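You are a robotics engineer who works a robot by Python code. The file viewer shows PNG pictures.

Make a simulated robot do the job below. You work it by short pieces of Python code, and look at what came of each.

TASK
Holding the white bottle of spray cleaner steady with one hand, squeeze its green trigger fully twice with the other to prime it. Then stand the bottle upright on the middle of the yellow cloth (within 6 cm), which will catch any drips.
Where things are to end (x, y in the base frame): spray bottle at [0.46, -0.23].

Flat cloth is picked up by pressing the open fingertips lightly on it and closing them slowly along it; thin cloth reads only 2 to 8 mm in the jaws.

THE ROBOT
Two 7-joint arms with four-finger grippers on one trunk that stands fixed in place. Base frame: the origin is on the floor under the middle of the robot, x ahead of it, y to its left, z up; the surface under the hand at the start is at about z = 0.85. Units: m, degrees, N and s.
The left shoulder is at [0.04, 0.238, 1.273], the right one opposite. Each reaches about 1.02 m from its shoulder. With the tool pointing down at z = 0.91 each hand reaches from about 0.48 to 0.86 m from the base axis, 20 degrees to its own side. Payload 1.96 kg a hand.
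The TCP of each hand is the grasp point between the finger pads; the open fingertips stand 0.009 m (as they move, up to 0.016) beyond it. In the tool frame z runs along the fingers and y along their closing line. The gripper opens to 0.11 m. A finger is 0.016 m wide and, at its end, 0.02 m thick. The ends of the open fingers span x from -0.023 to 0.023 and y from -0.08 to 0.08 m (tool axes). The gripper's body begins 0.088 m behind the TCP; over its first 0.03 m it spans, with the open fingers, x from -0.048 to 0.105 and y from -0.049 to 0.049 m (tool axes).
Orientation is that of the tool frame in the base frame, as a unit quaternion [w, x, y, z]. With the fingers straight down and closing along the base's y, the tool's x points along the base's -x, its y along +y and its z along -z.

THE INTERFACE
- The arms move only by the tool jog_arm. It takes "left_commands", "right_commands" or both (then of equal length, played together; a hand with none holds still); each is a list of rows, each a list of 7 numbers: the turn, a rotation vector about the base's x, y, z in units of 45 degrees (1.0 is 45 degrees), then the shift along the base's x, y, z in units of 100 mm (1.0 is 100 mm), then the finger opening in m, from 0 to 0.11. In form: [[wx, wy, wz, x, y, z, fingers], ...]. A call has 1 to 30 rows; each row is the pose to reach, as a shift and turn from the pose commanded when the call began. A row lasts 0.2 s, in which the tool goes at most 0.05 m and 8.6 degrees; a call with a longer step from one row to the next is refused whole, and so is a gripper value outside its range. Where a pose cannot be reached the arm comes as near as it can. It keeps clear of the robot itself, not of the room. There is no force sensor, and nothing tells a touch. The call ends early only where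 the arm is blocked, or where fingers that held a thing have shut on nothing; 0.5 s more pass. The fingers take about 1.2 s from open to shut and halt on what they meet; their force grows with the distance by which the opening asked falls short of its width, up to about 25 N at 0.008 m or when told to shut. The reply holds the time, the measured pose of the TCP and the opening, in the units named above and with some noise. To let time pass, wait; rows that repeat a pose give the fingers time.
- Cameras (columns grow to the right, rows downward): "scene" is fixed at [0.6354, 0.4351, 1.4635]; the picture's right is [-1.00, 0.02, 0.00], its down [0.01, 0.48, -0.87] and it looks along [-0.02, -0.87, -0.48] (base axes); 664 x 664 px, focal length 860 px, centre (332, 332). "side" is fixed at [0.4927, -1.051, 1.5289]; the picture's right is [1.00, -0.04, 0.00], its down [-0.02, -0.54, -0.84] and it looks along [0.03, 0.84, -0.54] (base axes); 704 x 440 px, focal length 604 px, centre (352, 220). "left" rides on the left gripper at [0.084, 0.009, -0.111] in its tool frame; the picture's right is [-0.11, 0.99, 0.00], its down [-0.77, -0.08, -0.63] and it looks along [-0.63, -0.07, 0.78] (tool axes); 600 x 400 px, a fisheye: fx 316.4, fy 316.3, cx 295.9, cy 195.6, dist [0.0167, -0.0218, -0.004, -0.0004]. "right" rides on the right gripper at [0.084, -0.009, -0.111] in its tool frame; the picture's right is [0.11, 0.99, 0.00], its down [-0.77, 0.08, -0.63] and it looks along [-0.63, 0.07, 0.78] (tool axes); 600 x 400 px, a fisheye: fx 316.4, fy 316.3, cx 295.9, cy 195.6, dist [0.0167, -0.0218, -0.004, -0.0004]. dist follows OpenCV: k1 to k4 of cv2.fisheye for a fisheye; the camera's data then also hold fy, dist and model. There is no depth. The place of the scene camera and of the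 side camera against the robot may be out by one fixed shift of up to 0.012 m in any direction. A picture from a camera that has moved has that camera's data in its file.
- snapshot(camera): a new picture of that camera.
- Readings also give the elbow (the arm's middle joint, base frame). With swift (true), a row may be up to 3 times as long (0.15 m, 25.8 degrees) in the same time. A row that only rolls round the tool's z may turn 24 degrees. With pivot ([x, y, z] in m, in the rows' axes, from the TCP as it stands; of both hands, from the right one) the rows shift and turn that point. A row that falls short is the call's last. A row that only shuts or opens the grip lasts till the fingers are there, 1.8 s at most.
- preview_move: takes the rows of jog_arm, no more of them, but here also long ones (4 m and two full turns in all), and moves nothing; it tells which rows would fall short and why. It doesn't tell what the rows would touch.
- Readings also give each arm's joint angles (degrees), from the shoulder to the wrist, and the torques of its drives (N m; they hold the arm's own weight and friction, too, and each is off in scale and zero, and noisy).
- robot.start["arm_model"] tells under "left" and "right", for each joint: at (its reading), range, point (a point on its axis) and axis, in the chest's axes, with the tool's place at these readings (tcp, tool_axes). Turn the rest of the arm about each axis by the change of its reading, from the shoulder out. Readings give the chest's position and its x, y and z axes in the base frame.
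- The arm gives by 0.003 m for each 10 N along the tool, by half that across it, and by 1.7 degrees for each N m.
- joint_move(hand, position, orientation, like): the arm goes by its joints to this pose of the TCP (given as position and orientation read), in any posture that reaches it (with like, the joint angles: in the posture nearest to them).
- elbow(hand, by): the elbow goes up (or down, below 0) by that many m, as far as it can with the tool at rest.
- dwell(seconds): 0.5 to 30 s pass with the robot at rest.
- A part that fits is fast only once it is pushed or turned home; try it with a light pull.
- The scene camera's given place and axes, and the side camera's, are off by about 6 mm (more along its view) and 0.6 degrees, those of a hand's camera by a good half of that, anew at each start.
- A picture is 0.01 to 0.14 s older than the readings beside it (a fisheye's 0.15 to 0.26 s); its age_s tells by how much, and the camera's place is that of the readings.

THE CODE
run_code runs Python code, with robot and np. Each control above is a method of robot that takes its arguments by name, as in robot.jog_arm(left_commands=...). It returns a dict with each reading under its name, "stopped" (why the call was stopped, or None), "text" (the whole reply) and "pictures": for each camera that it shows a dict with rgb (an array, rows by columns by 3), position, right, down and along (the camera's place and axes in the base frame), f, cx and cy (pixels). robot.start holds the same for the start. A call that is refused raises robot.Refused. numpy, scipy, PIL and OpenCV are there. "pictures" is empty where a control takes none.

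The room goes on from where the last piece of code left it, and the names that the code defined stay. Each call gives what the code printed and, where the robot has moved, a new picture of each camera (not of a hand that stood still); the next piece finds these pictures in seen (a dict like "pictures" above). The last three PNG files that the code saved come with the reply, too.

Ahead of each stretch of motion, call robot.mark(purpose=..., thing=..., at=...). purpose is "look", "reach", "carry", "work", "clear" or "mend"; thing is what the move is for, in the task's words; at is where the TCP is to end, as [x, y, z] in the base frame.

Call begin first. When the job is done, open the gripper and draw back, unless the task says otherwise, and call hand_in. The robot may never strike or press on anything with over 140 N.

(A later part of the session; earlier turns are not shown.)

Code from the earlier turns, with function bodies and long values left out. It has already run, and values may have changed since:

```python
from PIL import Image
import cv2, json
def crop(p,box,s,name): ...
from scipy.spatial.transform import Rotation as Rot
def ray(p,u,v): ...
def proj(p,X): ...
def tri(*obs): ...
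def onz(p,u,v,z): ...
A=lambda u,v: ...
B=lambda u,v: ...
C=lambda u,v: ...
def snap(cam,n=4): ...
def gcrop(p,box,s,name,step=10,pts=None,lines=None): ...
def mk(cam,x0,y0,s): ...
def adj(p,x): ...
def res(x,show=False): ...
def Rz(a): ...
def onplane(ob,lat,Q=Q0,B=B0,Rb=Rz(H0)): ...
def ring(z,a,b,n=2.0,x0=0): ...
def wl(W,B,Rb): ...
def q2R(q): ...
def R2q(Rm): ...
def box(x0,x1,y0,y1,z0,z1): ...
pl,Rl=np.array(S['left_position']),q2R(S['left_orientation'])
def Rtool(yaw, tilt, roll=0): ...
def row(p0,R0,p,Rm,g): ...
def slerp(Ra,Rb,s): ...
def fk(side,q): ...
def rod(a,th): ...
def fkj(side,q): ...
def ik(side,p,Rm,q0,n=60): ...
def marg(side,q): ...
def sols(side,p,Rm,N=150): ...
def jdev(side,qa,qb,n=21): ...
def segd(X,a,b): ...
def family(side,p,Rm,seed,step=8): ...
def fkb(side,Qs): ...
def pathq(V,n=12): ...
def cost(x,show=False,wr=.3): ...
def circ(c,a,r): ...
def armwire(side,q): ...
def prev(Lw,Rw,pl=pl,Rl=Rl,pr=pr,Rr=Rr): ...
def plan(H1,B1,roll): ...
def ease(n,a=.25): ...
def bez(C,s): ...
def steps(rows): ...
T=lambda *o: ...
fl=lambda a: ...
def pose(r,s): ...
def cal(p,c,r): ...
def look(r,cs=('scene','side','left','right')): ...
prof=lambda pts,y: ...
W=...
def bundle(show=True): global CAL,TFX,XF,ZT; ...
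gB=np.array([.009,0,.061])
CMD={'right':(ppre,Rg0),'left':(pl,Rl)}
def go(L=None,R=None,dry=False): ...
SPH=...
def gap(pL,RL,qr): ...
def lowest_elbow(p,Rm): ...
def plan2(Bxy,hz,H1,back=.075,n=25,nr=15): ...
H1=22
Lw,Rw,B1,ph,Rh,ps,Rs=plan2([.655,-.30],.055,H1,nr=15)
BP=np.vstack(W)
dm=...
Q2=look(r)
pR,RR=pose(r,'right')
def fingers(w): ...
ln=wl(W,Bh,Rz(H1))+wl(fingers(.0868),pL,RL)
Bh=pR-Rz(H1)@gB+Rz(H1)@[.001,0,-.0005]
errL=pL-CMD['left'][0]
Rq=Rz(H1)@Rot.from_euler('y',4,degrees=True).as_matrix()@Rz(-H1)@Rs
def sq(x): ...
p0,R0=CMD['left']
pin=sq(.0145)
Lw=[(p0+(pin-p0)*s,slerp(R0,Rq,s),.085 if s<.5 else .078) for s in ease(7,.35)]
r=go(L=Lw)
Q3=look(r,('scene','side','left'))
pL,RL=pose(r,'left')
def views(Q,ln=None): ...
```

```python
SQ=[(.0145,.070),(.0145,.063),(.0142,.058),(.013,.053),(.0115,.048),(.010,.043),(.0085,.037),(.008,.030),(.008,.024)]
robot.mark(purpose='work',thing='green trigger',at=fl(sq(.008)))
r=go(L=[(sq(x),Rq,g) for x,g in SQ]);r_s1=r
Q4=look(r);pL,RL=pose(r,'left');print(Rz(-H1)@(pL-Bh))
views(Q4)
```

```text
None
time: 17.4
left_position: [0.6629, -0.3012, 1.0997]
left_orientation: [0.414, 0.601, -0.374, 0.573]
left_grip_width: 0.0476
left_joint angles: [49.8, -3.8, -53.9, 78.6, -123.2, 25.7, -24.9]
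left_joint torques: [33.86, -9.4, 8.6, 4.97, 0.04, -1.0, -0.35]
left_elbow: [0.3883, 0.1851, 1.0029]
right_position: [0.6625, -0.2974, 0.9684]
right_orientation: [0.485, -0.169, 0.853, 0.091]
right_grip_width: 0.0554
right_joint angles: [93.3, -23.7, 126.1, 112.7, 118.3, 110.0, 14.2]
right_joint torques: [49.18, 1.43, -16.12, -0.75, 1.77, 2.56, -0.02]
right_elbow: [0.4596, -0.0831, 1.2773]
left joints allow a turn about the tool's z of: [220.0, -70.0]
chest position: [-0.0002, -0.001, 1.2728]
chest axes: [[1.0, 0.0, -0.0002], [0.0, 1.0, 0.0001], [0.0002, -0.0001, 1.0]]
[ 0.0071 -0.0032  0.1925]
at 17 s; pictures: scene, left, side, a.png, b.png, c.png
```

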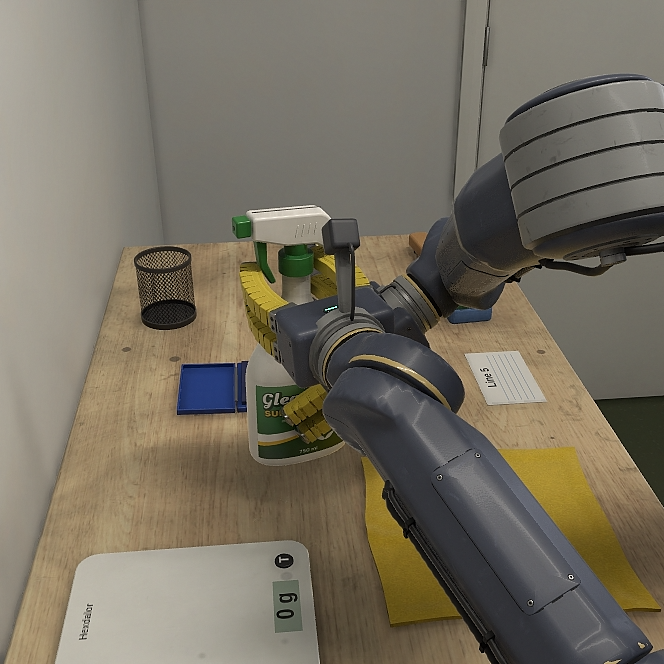

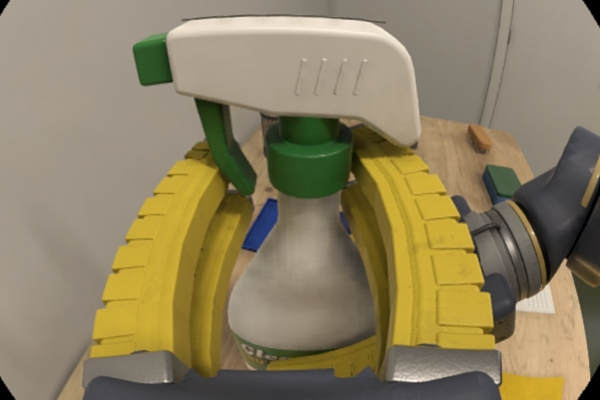

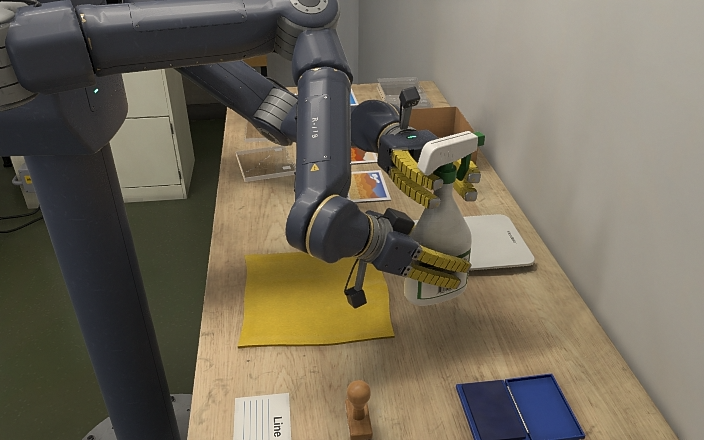

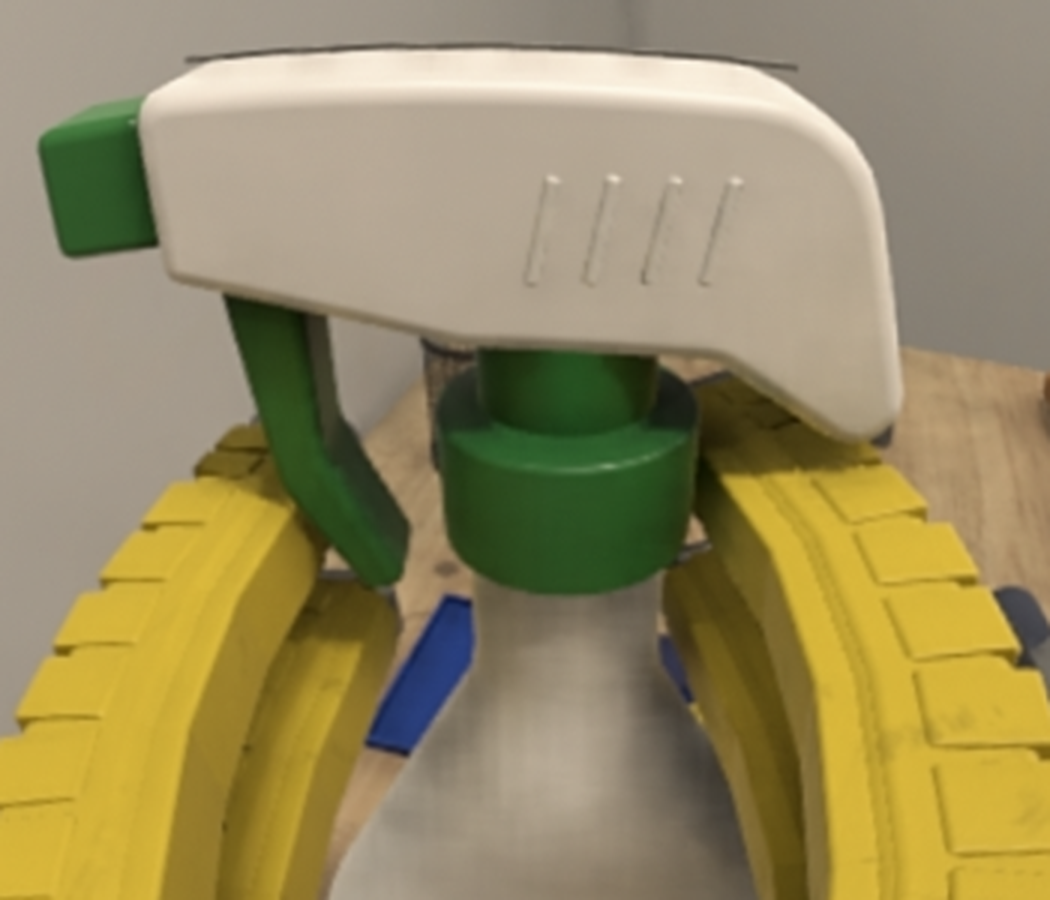

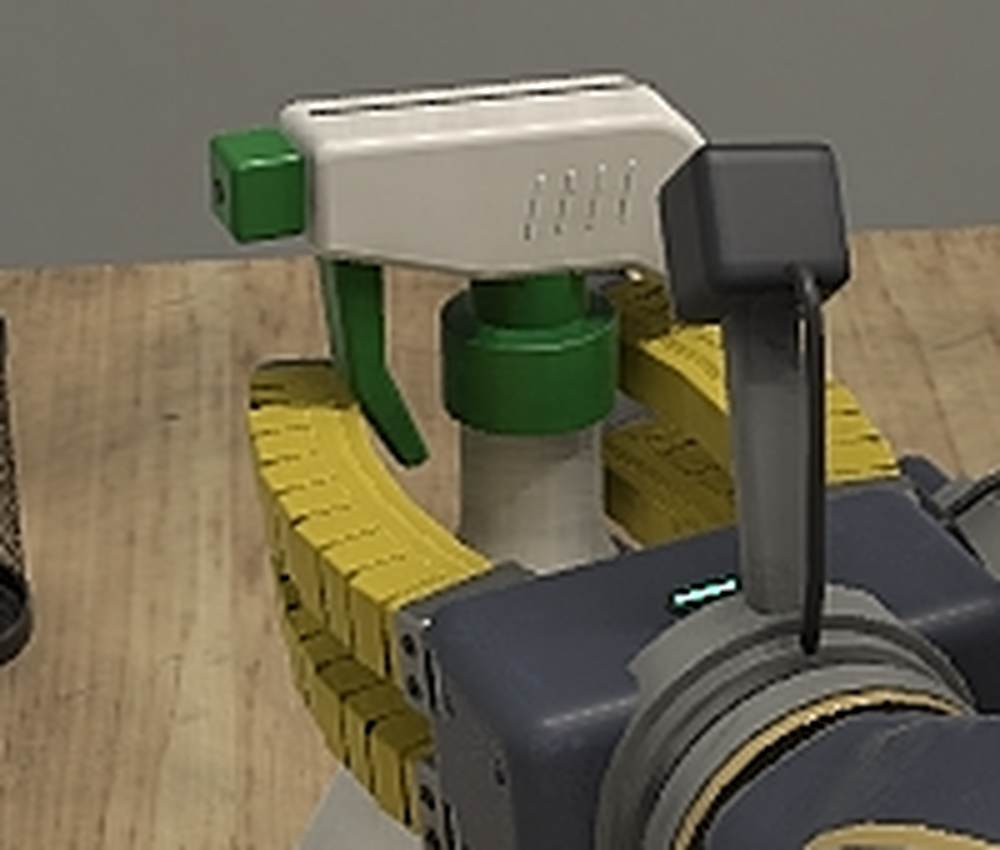

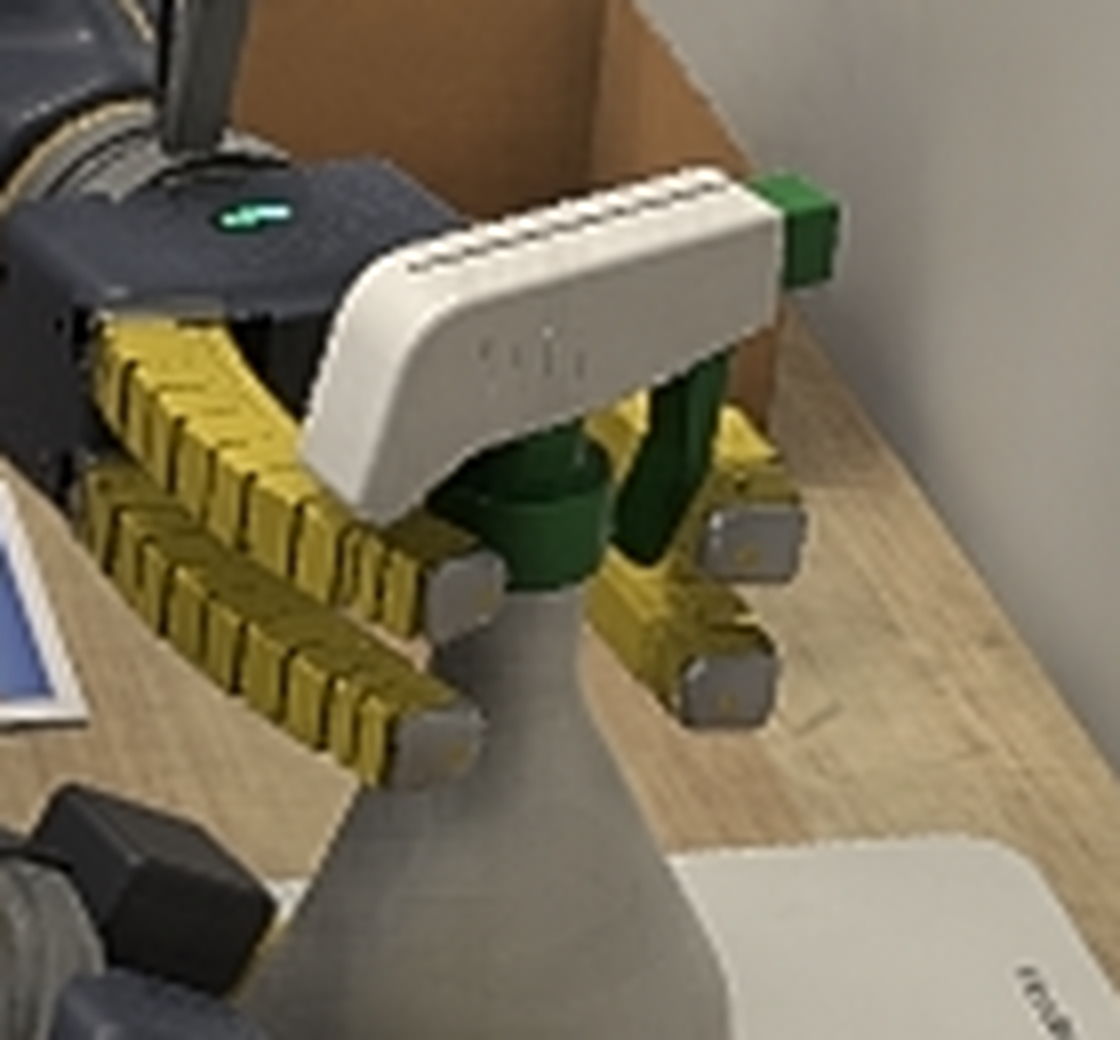

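```python
def rect(p,lat,x0=-.045,x1=.065,z0=.17,z1=.275,s=8000):
    xs=np.arange(x1,x0,-1/s);zs=np.arange(z1,z0,-1/s);X,Z=np.meshgrid(xs,zs)
    uv=proj(p,np.stack([X.ravel(),0*X.ravel()+lat,Z.ravel()],1)@Rz(H1).T+Bh).astype('float32').reshape(X.shape+(2,))
    return cv2.remap(p['rgb'],uv[...,0],uv[...,1],cv2.INTER_CUBIC)
def trigang(p):
    im=rect(p,.007).astype(float);g=(im[...,1]>im[...,0]*1.35)&(im[...,1]>im[...,2]*1.3)
    def edge(za,zb,xa,xb):
        P_=[]
        for z in np.arange(za,zb,.0005):
            i=int(round((.275-z)*8000));j0=int((.065-xb)*8000);j=np.nonzero(g[i,j0:int((.065-xa)*8000)])[0]
            if len(j):P_.append((z,.065-(j0+j[0])/8000))
        P_=np.array(P_);k=np.polyfit(P_[:,0],P_[:,1],1);return round(np.degrees(np.arctan(k[0])),1),round(P_[:,1].mean()*1000,2)
    return dict(upper=edge(.226,.241,.02,.052),lower=edge(.203,.212,.019,.052),nozzle=edge(.253,.260,.045,.065))
for Q in(Q3,Q4): print(trigang(Q['left']))
robot.mark(purpose='work',thing='green trigger',at=fl(sq(.008)))
r=go(L=[(sq(.008),Rq,.0445)])
Q5=look(r,('scene','side','left'));print(trigang(Q5['left']))
Image.fromarray(np.hstack([rect(Q['left'],.007)[:,:560] for Q in(Q3,Q4,Q5)])).save('a.png')
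```

```text
{'upper': (np.float64(-15.0), np.float64(42.35)), 'lower': (np.float64(8.2), np.float64(45.01)), 'nozzle': (np.float64(-0.0), np.float64(57.88))}
{'upper': (np.float64(4.2), np.float64(38.31)), 'lower': (np.float64(27.7), np.float64(33.37)), 'nozzle': (np.float64(-0.3), np.float64(58.87))}
None
time: 18.4
left_position: [0.663, -0.3009, 1.0996]
left_orientation: [0.414, 0.602, -0.373, 0.572]
left_grip_width: 0.0488
left_joint angles: [49.9, -3.7, -53.9, 78.6, -123.2, 25.8, -24.8]
left_joint torques: [31.39, -10.59, 7.14, 5.17, 0.33, -0.82, -0.24]
left_elbow: [0.388, 0.1828, 1.0033]
right_position: [0.6625, -0.2977, 0.9685]
right_orientation: [0.485, -0.168, 0.853, 0.093]
right_grip_width: 0.0554
right_joint angles: [93.3, -23.6, 126.1, 112.6, 118.0, 110.2, 14.2]
right_joint torques: [49.57, 1.27, -15.7, -1.0, 1.7, 3.05, -0.12]
right_elbow: [0.4558, -0.084, 1.277]
left joints allow a turn about the tool's z of: [220.0, -70.0]
chest position: [-0.0002, -0.0011, 1.2728]
chest axes: [[1.0, 0.0, -0.0002], [0.0, 1.0, 0.0001], [0.0002, -0.0001, 1.0]]
{'upper': (np.float64(0.5), np.float64(37.84)), 'lower': (np.float64(23.4), np.float64(34.36)), 'nozzle': (np.float64(-1.2), np.float64(57.21))}
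at 18 s; pictures: scene, side, a.png
```

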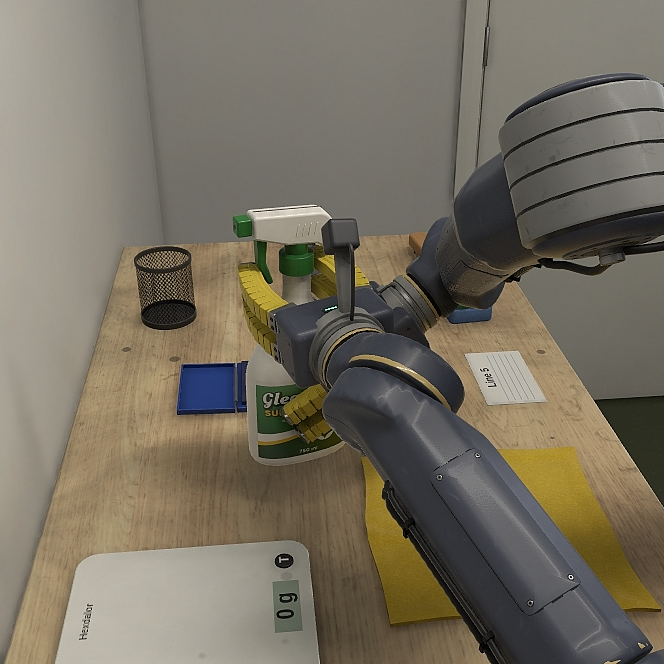

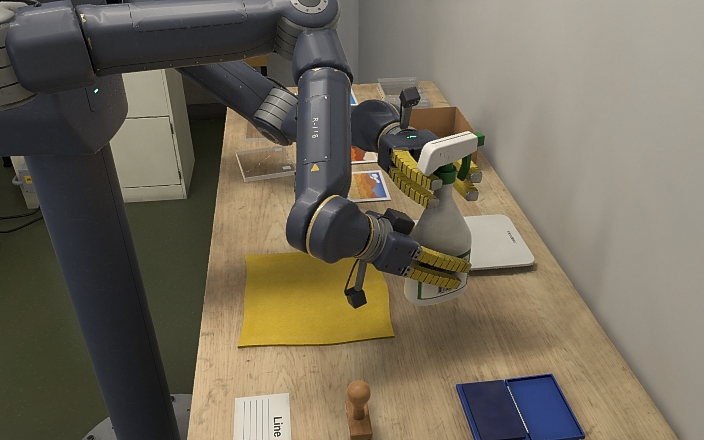

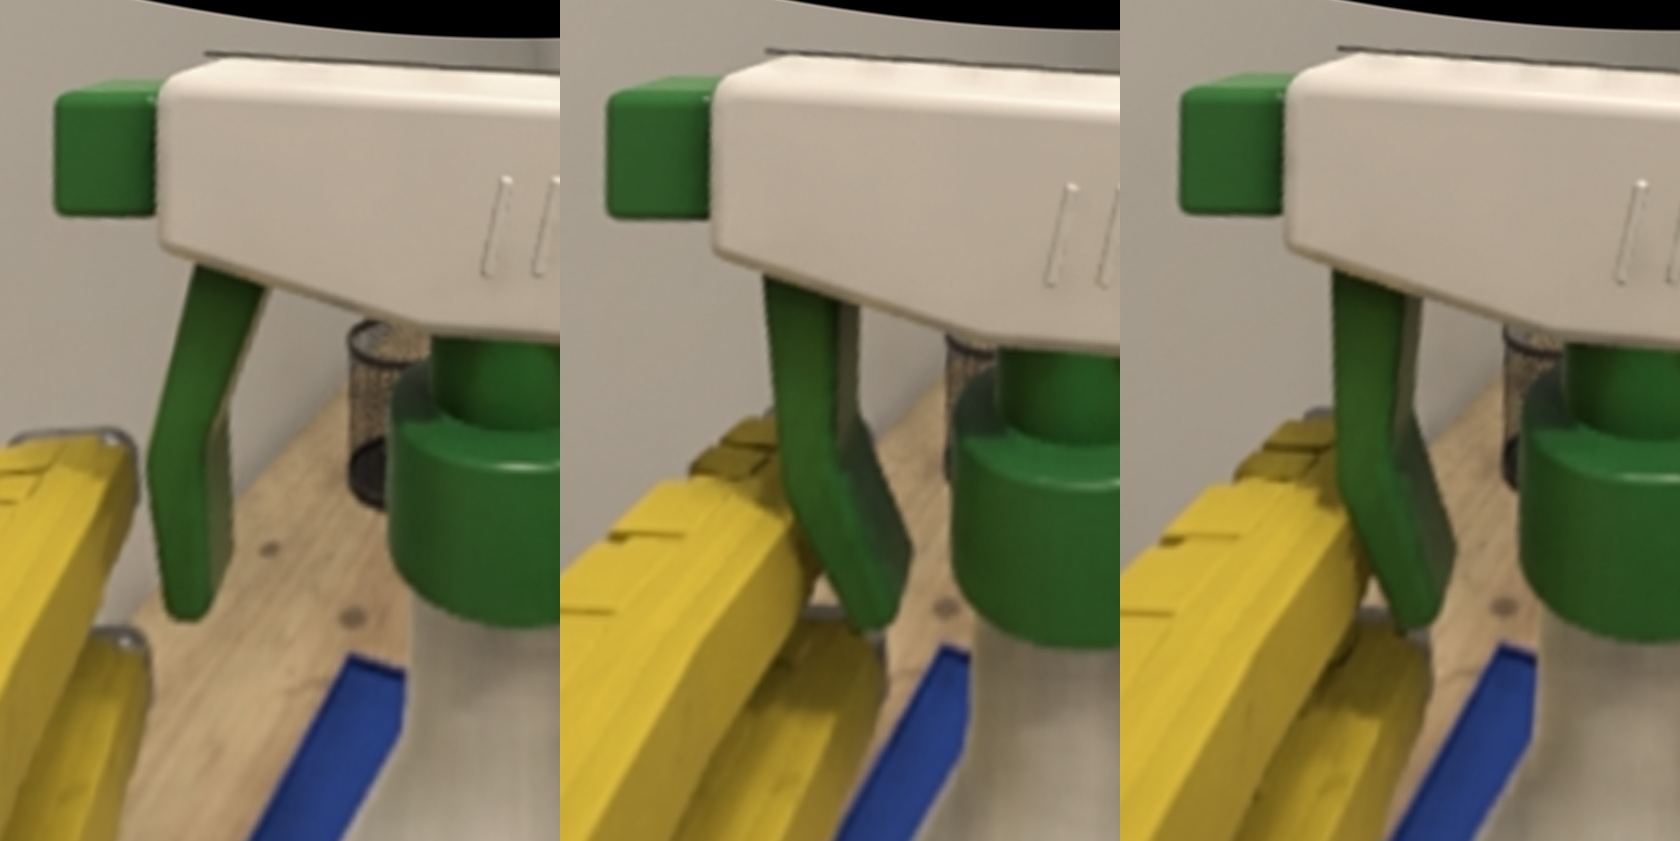

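```python
r=go(L=[(sq(.008),Rq,.0413)])
Q6=look(r,('scene','left'))
for Q in(Q3,Q4,Q5,Q6):
    t=trigang(Q['left']);print({k:tuple(map(float,v)) for k,v in t.items()},round(t['nozzle'][1]-t['lower'][1],2))
Image.fromarray(np.hstack([rect(Q['left'],.007)[:,:560] for Q in(Q4,Q5,Q6)])).save('a.png')
```

```text
None
time: 18.9
left_position: [0.6621, -0.3011, 1.0985]
left_orientation: [0.417, 0.601, -0.373, 0.571]
left_grip_width: 0.0469
left_joint angles: [49.8, -3.7, -53.9, 78.7, -123.0, 25.7, -25.0]
left_joint torques: [33.43, -9.14, 8.41, 3.92, 0.02, -0.82, -0.32]
left_elbow: [0.3887, 0.1816, 1.0042]
right_position: [0.6629, -0.2968, 0.9684]
right_orientation: [0.483, -0.169, 0.854, 0.093]
right_grip_width: 0.0554
right_joint angles: [93.4, -23.7, 126.1, 112.5, 118.0, 109.7, 14.6]
right_joint torques: [50.39, 1.21, -16.14, -0.18, 1.65, 2.66, -0.06]
right_elbow: [0.4551, -0.0861, 1.2796]
left joints allow a turn about the tool's z of: [220.0, -70.0]
chest position: [-0.0002, -0.001, 1.2728]
chest axes: [[1.0, 0.0, -0.0002], [0.0, 1.0, 0.0001], [0.0002, -0.0001, 1.0]]
{'upper': (-15.0, 42.35), 'lower': (8.2, 45.01), 'nozzle': (-0.0, 57.88)} 12.87
{'upper': (4.2, 38.31), 'lower': (27.7, 33.37), 'nozzle': (-0.3, 58.87)} 25.5
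{'upper': (0.5, 37.84), 'lower': (23.4, 34.36), 'nozzle': (-1.2, 57.21)} 22.85
{'upper': (0.8, 36.36), 'lower': (24.0, 32.5), 'nozzle': (-0.7, 55.89)} 23.39
at 19 s; pictures: scene, side, a.png
```

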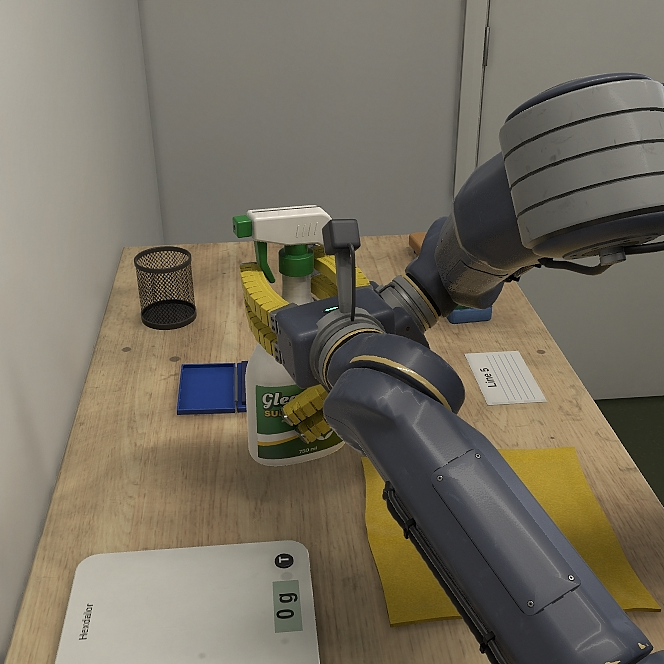

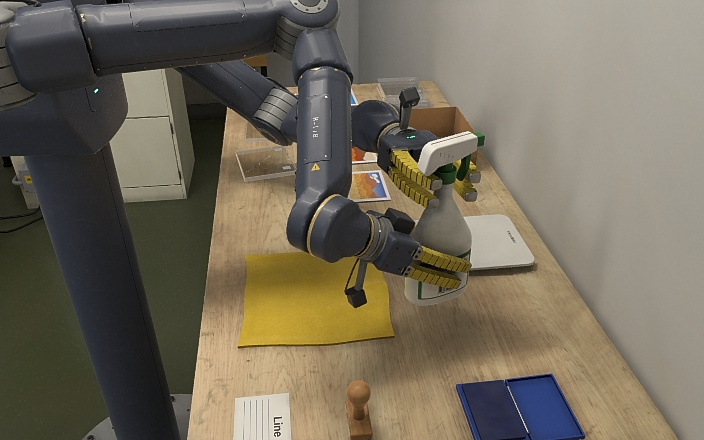

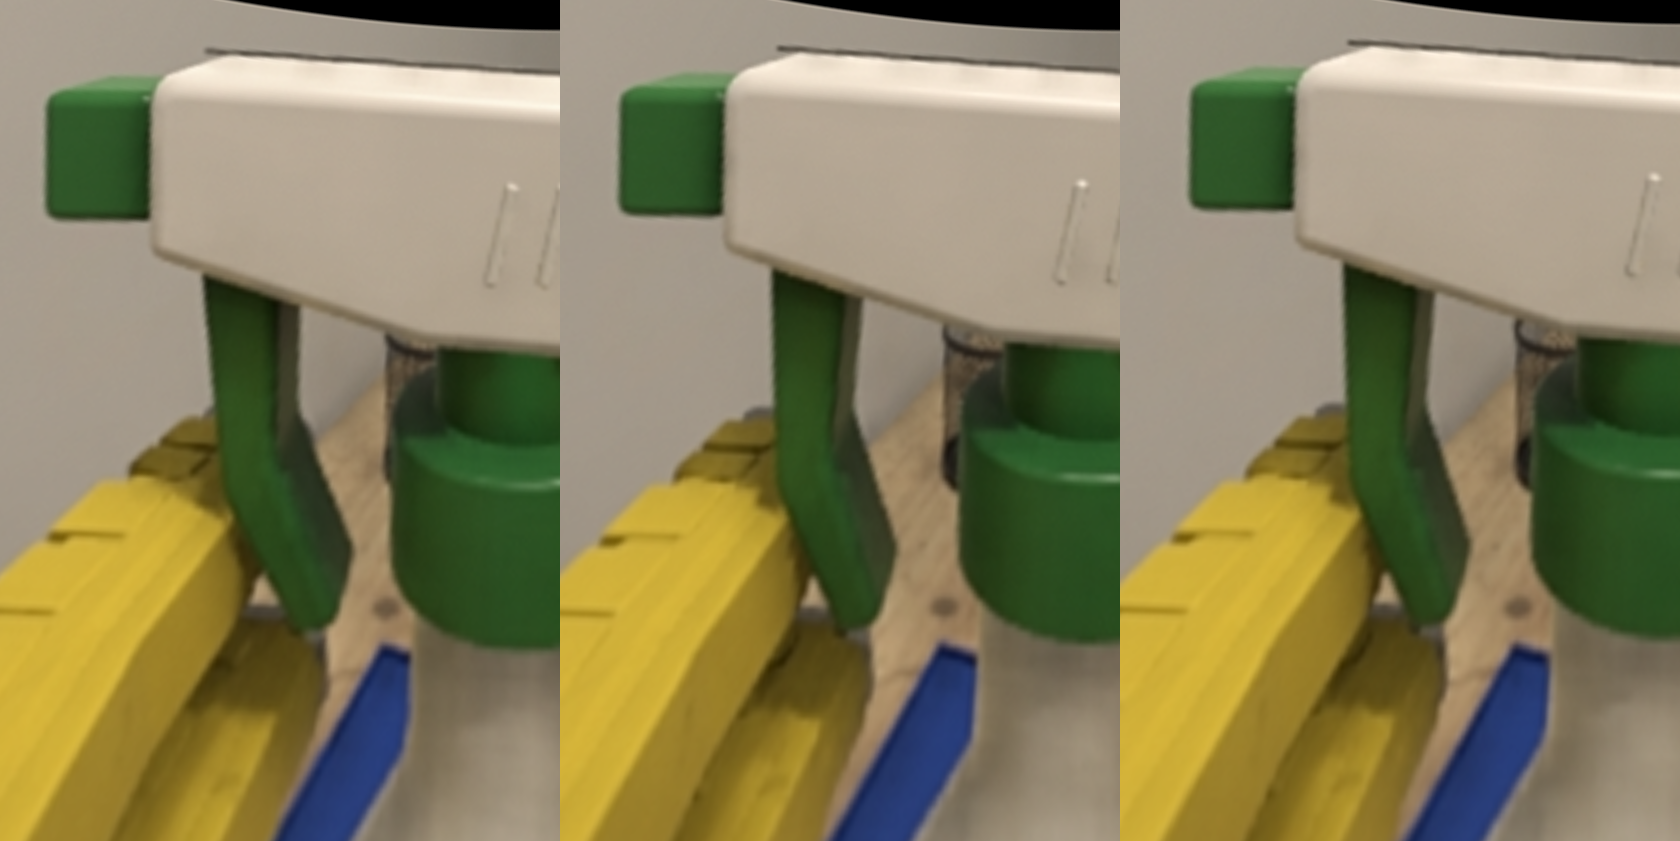

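```python
def tinfo(Q):
    t=trigang(Q['left']);print({k:tuple(map(float,v)) for k,v in t.items()},round(t['nozzle'][1]-t['lower'][1],2))
tinfo(look(r,('left',)))
r=go(L=[(sq(.008),Rq,0.0)])
Q7=look(r)
for Q in(Q3,Q4,Q7): tinfo(Q)
Image.fromarray(np.hstack([rect(Q['left'],.007) for Q in(Q4,Q7)])).save('a.png')
Image.fromarray(np.hstack([Q['left']['rgb'][:,60:540] for Q in(Q4,Q6,Q7)])).save('b.png')
Image.fromarray(np.hstack([Q['right']['rgb'][:,150:470] for Q in(Q2,Q4,Q7)])).save('c.png')
```

```text
{'upper': (1.0, 36.37), 'lower': (24.3, 32.5), 'nozzle': (-0.4, 55.88)} 23.38
None
time: 20.0
left_position: [0.6624, -0.3014, 1.0985]
left_orientation: [0.416, 0.602, -0.374, 0.57]
left_grip_width: 0.0476
left_joint angles: [49.8, -3.8, -53.9, 78.6, -123.4, 26.0, -24.6]
left_joint torques: [32.6, -8.12, 8.34, 4.55, -0.16, -0.88, -0.44]
left_elbow: [0.3898, 0.1809, 1.0054]
right_position: [0.6628, -0.2966, 0.9684]
right_orientation: [0.485, -0.169, 0.853, 0.092]
right_grip_width: 0.0554
right_joint angles: [93.4, -23.7, 126.1, 112.6, 118.2, 109.8, 14.4]
right_joint torques: [49.09, 1.67, -16.6, 0.03, 1.76, 2.58, 0.02]
right_elbow: [0.4551, -0.0861, 1.2796]
left joints allow a turn about the tool's z of: [220.0, -70.0]
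chest position: [-0.0002, -0.0009, 1.2728]
chest axes: [[1.0, 0.0, -0.0002], [0.0, 1.0, 0.0], [0.0002, 0.0, 1.0]]
{'upper': (-15.0, 42.35), 'lower': (8.2, 45.01), 'nozzle': (-0.0, 57.88)} 12.87
{'upper': (4.2, 38.31), 'lower': (27.7, 33.37), 'nozzle': (-0.3, 58.87)} 25.5
{'upper': (3.4, 37.52), 'lower': (26.6, 32.83), 'nozzle': (-1.1, 58.09)} 25.26
at 20 s; pictures: scene, side, a.png, b.png, c.png
```

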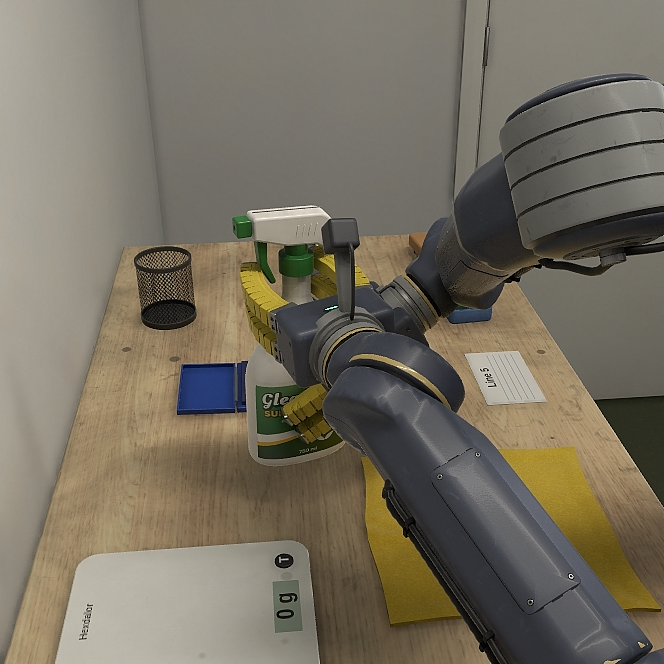

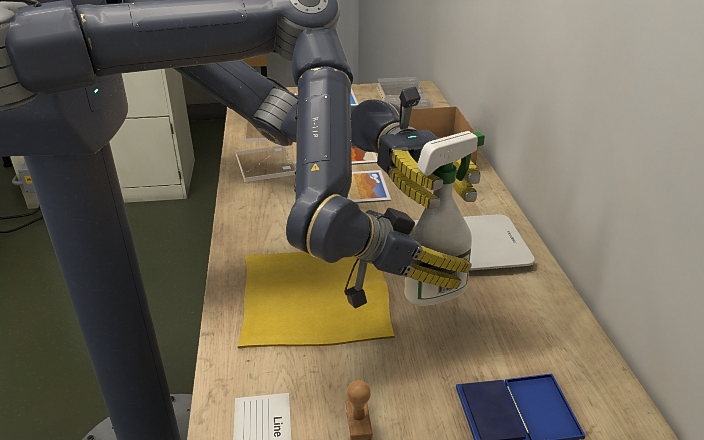

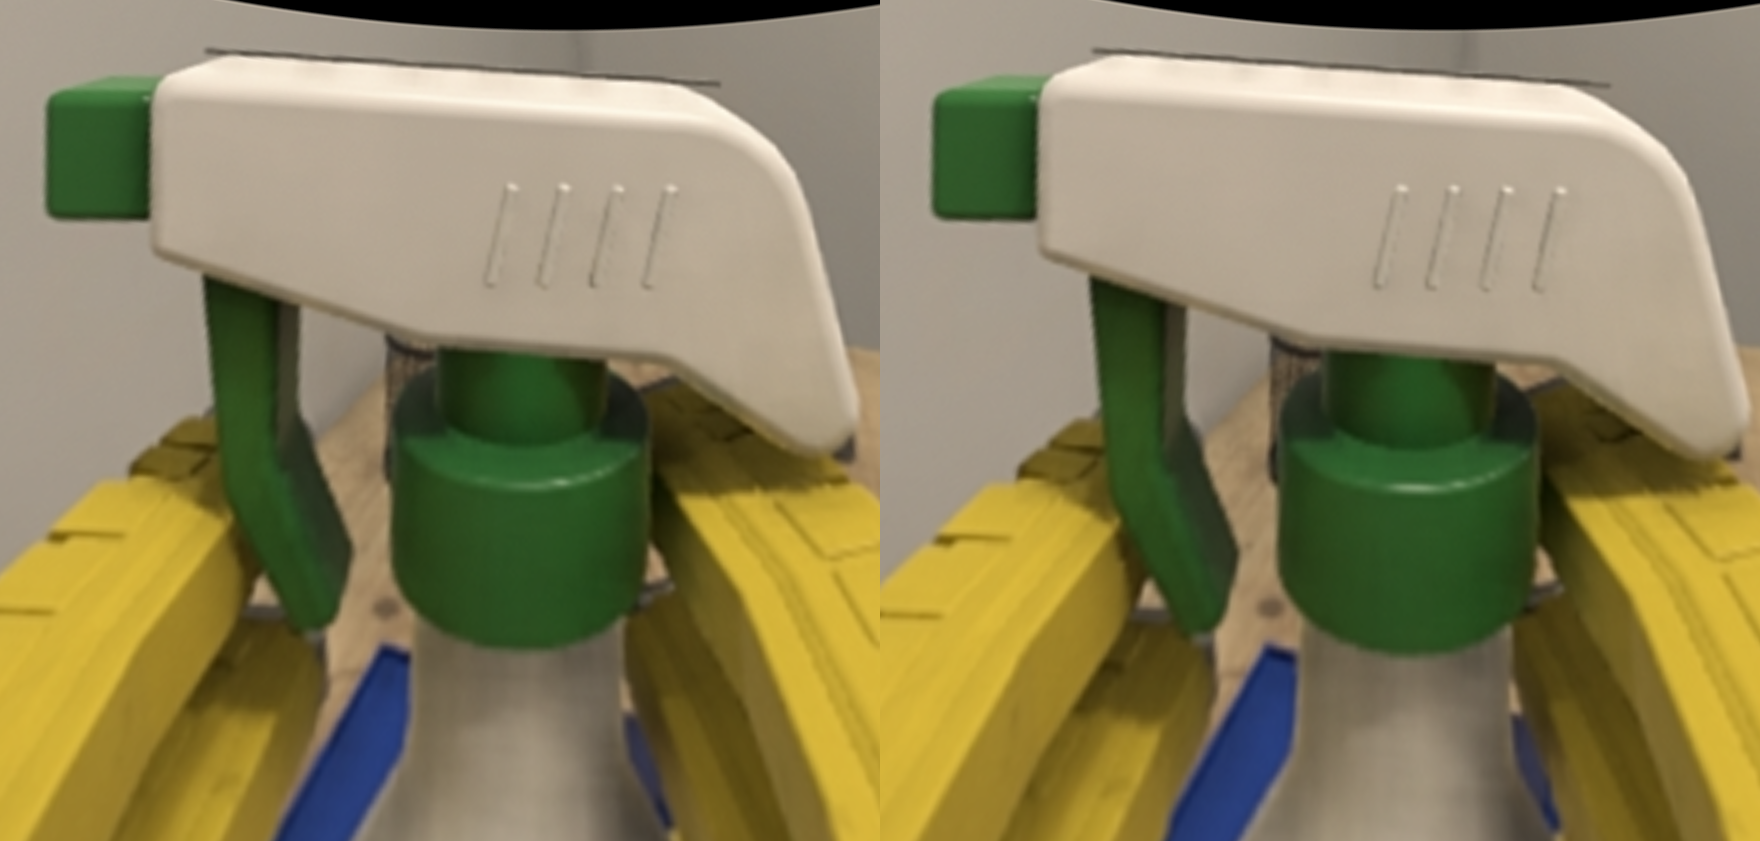

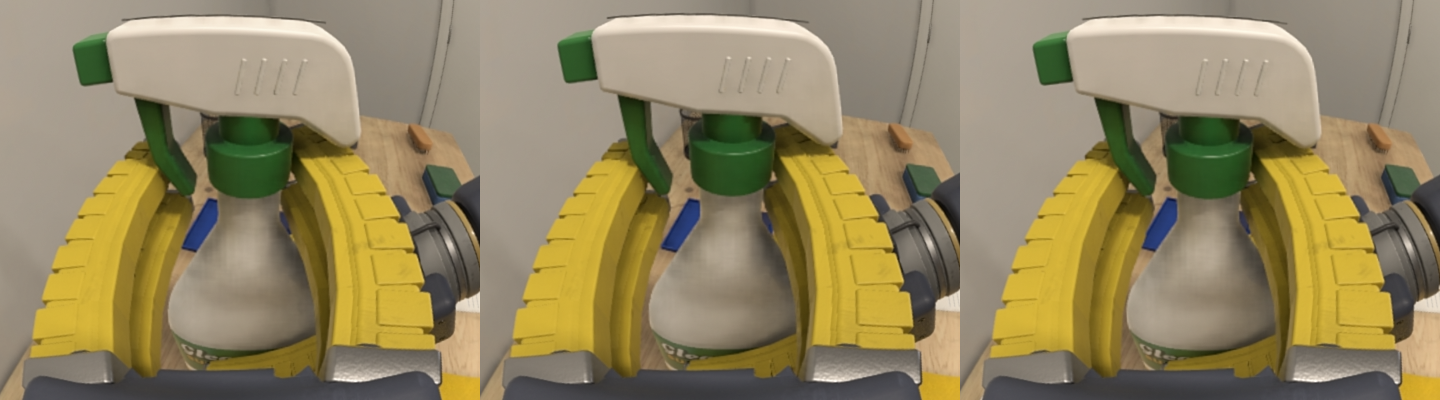

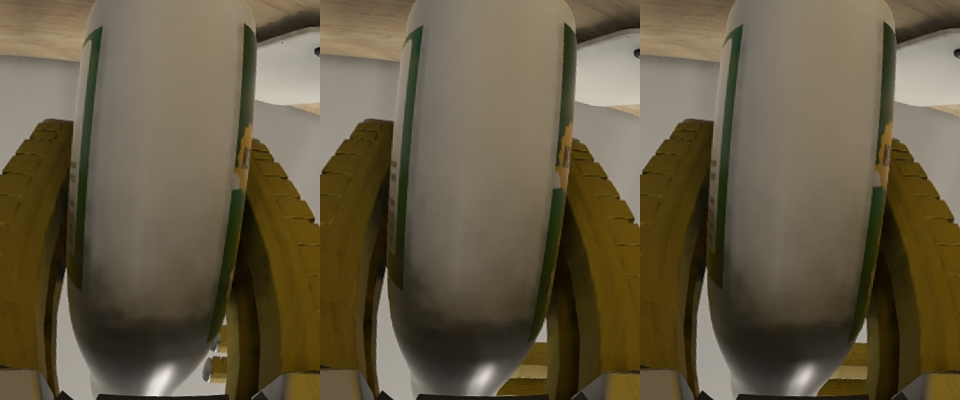

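```python
def sq2(x,s=1): return Bh+Rz(H1)@np.array([x,-.003-.011*s,.192-.003*s])-errL*.7
robot.mark(purpose='work',thing='green trigger',at=fl(sq2(.014)))
Lw=[(sq2(x,s),Rq,g) for x,s,g in[(.008,0,.048),(.0085,0,.054),(.010,0,.061),(.012,0,.069),(.0135,.1,.076),(.014,.5,.076),(.014,1,.076)]]
r=go(L=Lw)
Q8=look(r,('scene','side','left'));tinfo(Q3);tinfo(Q8);pL,RL=pose(r,'left');print(Rz(-H1)@(pL-Bh))
views(Q8)
```

```text
None
time: 22.3
left_position: [0.6717, -0.3074, 1.0954]
left_orientation: [0.415, 0.599, -0.375, 0.573]
left_grip_width: 0.0768
left_joint angles: [51.2, -4.5, -55.0, 75.3, -117.8, 23.7, -28.7]
left_joint torques: [33.64, -10.81, 7.2, 4.64, 0.21, -0.8, -0.24]
left_elbow: [0.396, 0.1758, 1.015]
right_position: [0.6617, -0.2968, 0.9678]
right_orientation: [0.484, -0.167, 0.853, 0.096]
right_grip_width: 0.0554
right_joint angles: [93.4, -23.5, 126.1, 112.6, 117.7, 110.2, 14.4]
right_joint torques: [49.51, 0.65, -15.6, -1.03, 1.62, 2.67, -0.21]
right_elbow: [0.4549, -0.0878, 1.277]
left joints allow a turn about the tool's z of: [220.0, -80.0]
chest position: [-0.0003, -0.0009, 1.2728]
chest axes: [[1.0, 0.0, -0.0002], [0.0, 1.0, 0.0], [0.0002, 0.0, 1.0]]
{'upper': (-15.0, 42.35), 'lower': (8.2, 45.01), 'nozzle': (-0.0, 57.88)} 12.87
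{'upper': (-17.2, 36.0), 'lower': (7.7, 39.48), 'nozzle': (-2.1, 50.93)} 11.45
[ 0.013  -0.0123  0.1882]
at 22 s; pictures: scene, left, side, a.png, b.png, c.png
```

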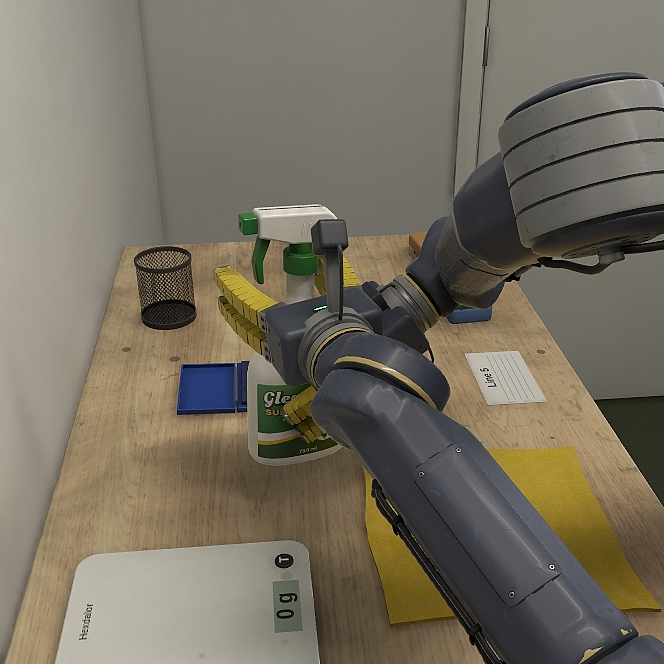

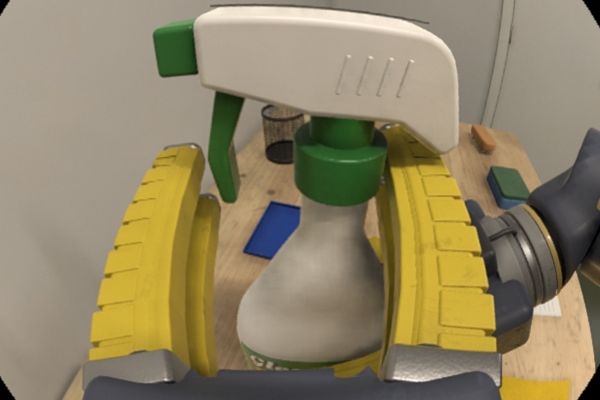

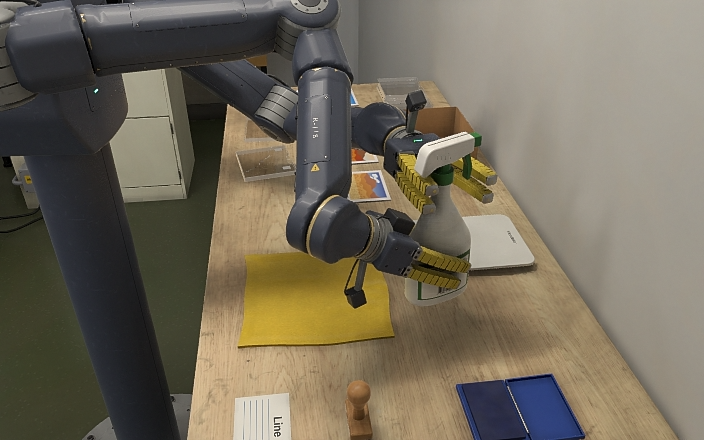

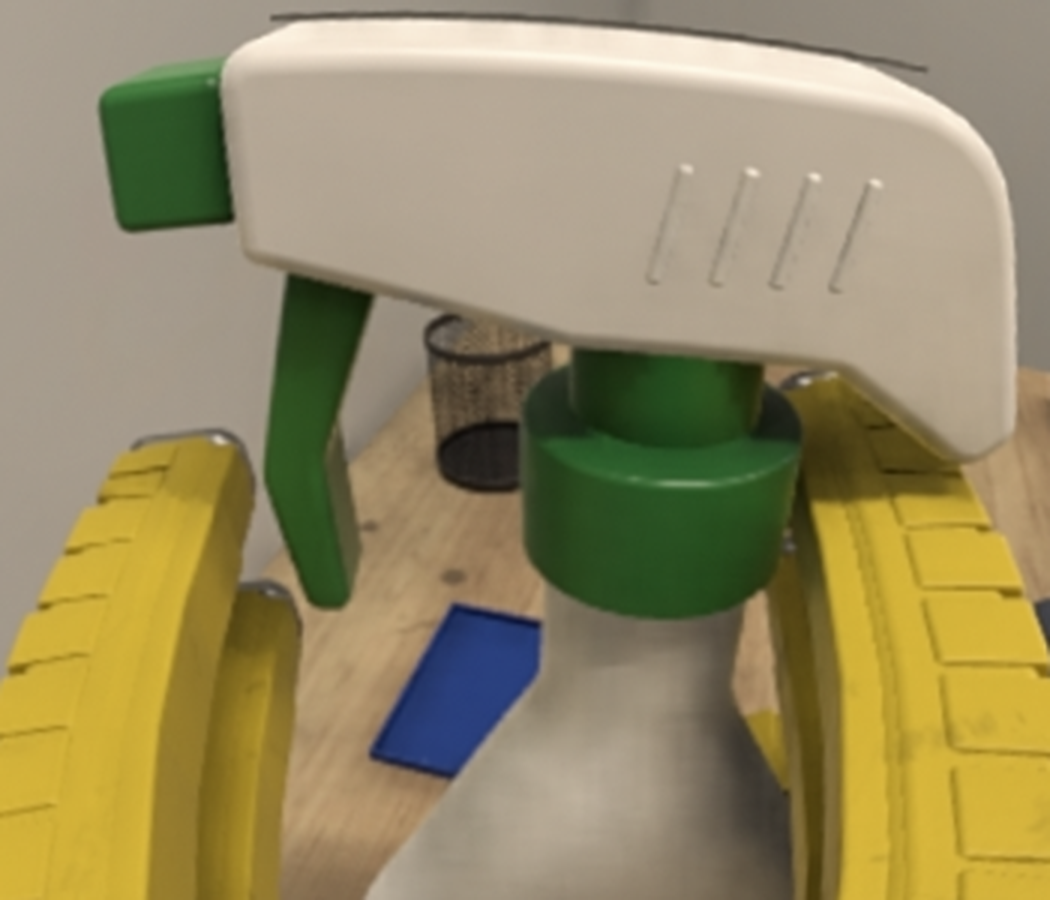

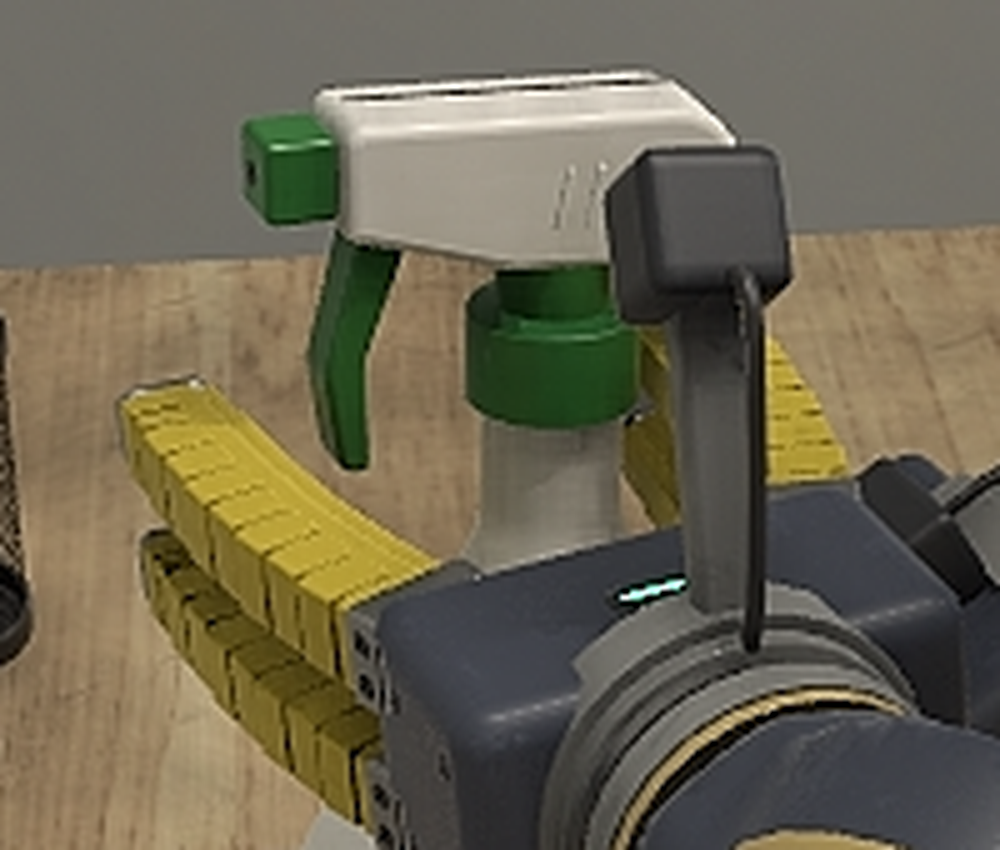

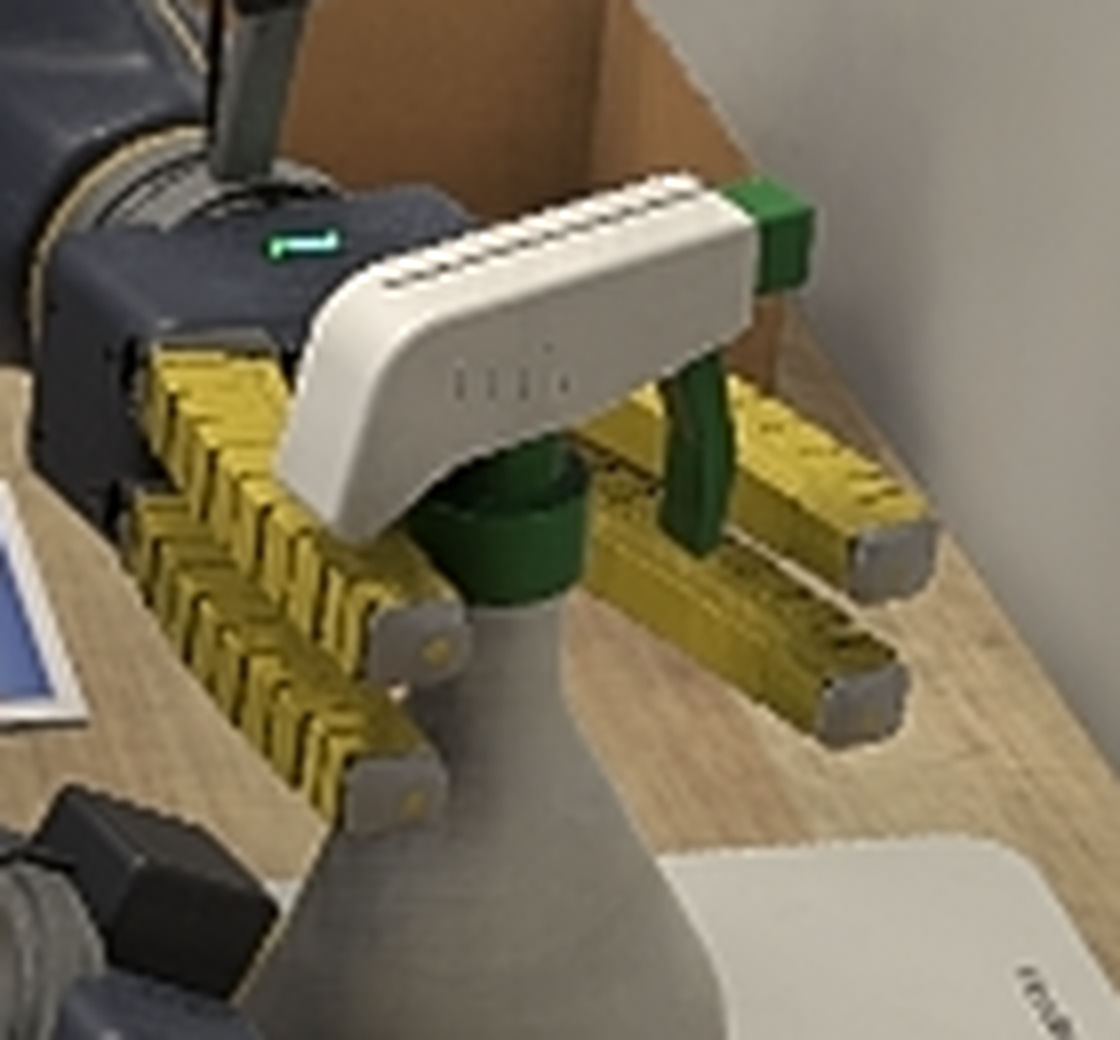

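```python
SQ=[(.014,.069),(.014,.062),(.0135,.056),(.012,.050),(.0105,.044),(.009,.038),(.008,.030),(.008,0.0)]
robot.mark(purpose='work',thing='green trigger',at=fl(sq2(.008)))
r=go(L=[(sq2(x),Rq,g) for x,g in SQ]);r_s2=r
Q9=look(r);pL,RL=pose(r,'left');print(Rz(-H1)@(pL-Bh))
for Q in(Q3,Q4,Q8,Q9): tinfo(Q)
views(Q9)
Image.fromarray(np.hstack([rect(Q['left'],.007) for Q in(Q4,Q9)])).save('a.png')
```

```text
None
time: 25.8
left_position: [0.6681, -0.3133, 1.0946]
left_orientation: [0.417, 0.601, -0.372, 0.571]
left_grip_width: 0.0305
left_joint angles: [50.5, -5.0, -54.7, 75.8, -120.4, 24.2, -26.8]
left_joint torques: [34.77, -9.79, 8.78, 5.57, -0.06, -1.51, -0.39]
left_elbow: [0.3924, 0.1718, 1.0078]
right_position: [0.6638, -0.2966, 0.969]
right_orientation: [0.486, -0.171, 0.852, 0.088]
right_grip_width: 0.0554
right_joint angles: [93.3, -23.9, 126.0, 112.8, 118.5, 109.8, 14.0]
right_joint torques: [46.91, 3.32, -15.64, -0.18, 1.51, 2.37, 0.12]
right_elbow: [0.4574, -0.0817, 1.2773]
left joints allow a turn about the tool's z of: [220.0, -70.0]
chest position: [-0.0002, -0.001, 1.2728]
chest axes: [[1.0, 0.0, -0.0002], [0.0, 1.0, 0.0001], [0.0002, -0.0001, 1.0]]
[ 0.0074 -0.0164  0.1874]
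{'upper': (-15.0, 42.35), 'lower': (8.2, 45.01), 'nozzle': (-0.0, 57.88)} 12.87
{'upper': (4.2, 38.31), 'lower': (27.7, 33.37), 'nozzle': (-0.3, 58.87)} 25.5
{'upper': (-17.2, 36.0), 'lower': (7.7, 39.48), 'nozzle': (-2.1, 50.93)} 11.45
{'upper': (5.4, 41.31), 'lower': (27.6, 36.76), 'nozzle': (0.9, 63.09)} 26.33
at 26 s; pictures: scene, left, side, b.png, c.png, a.png
```

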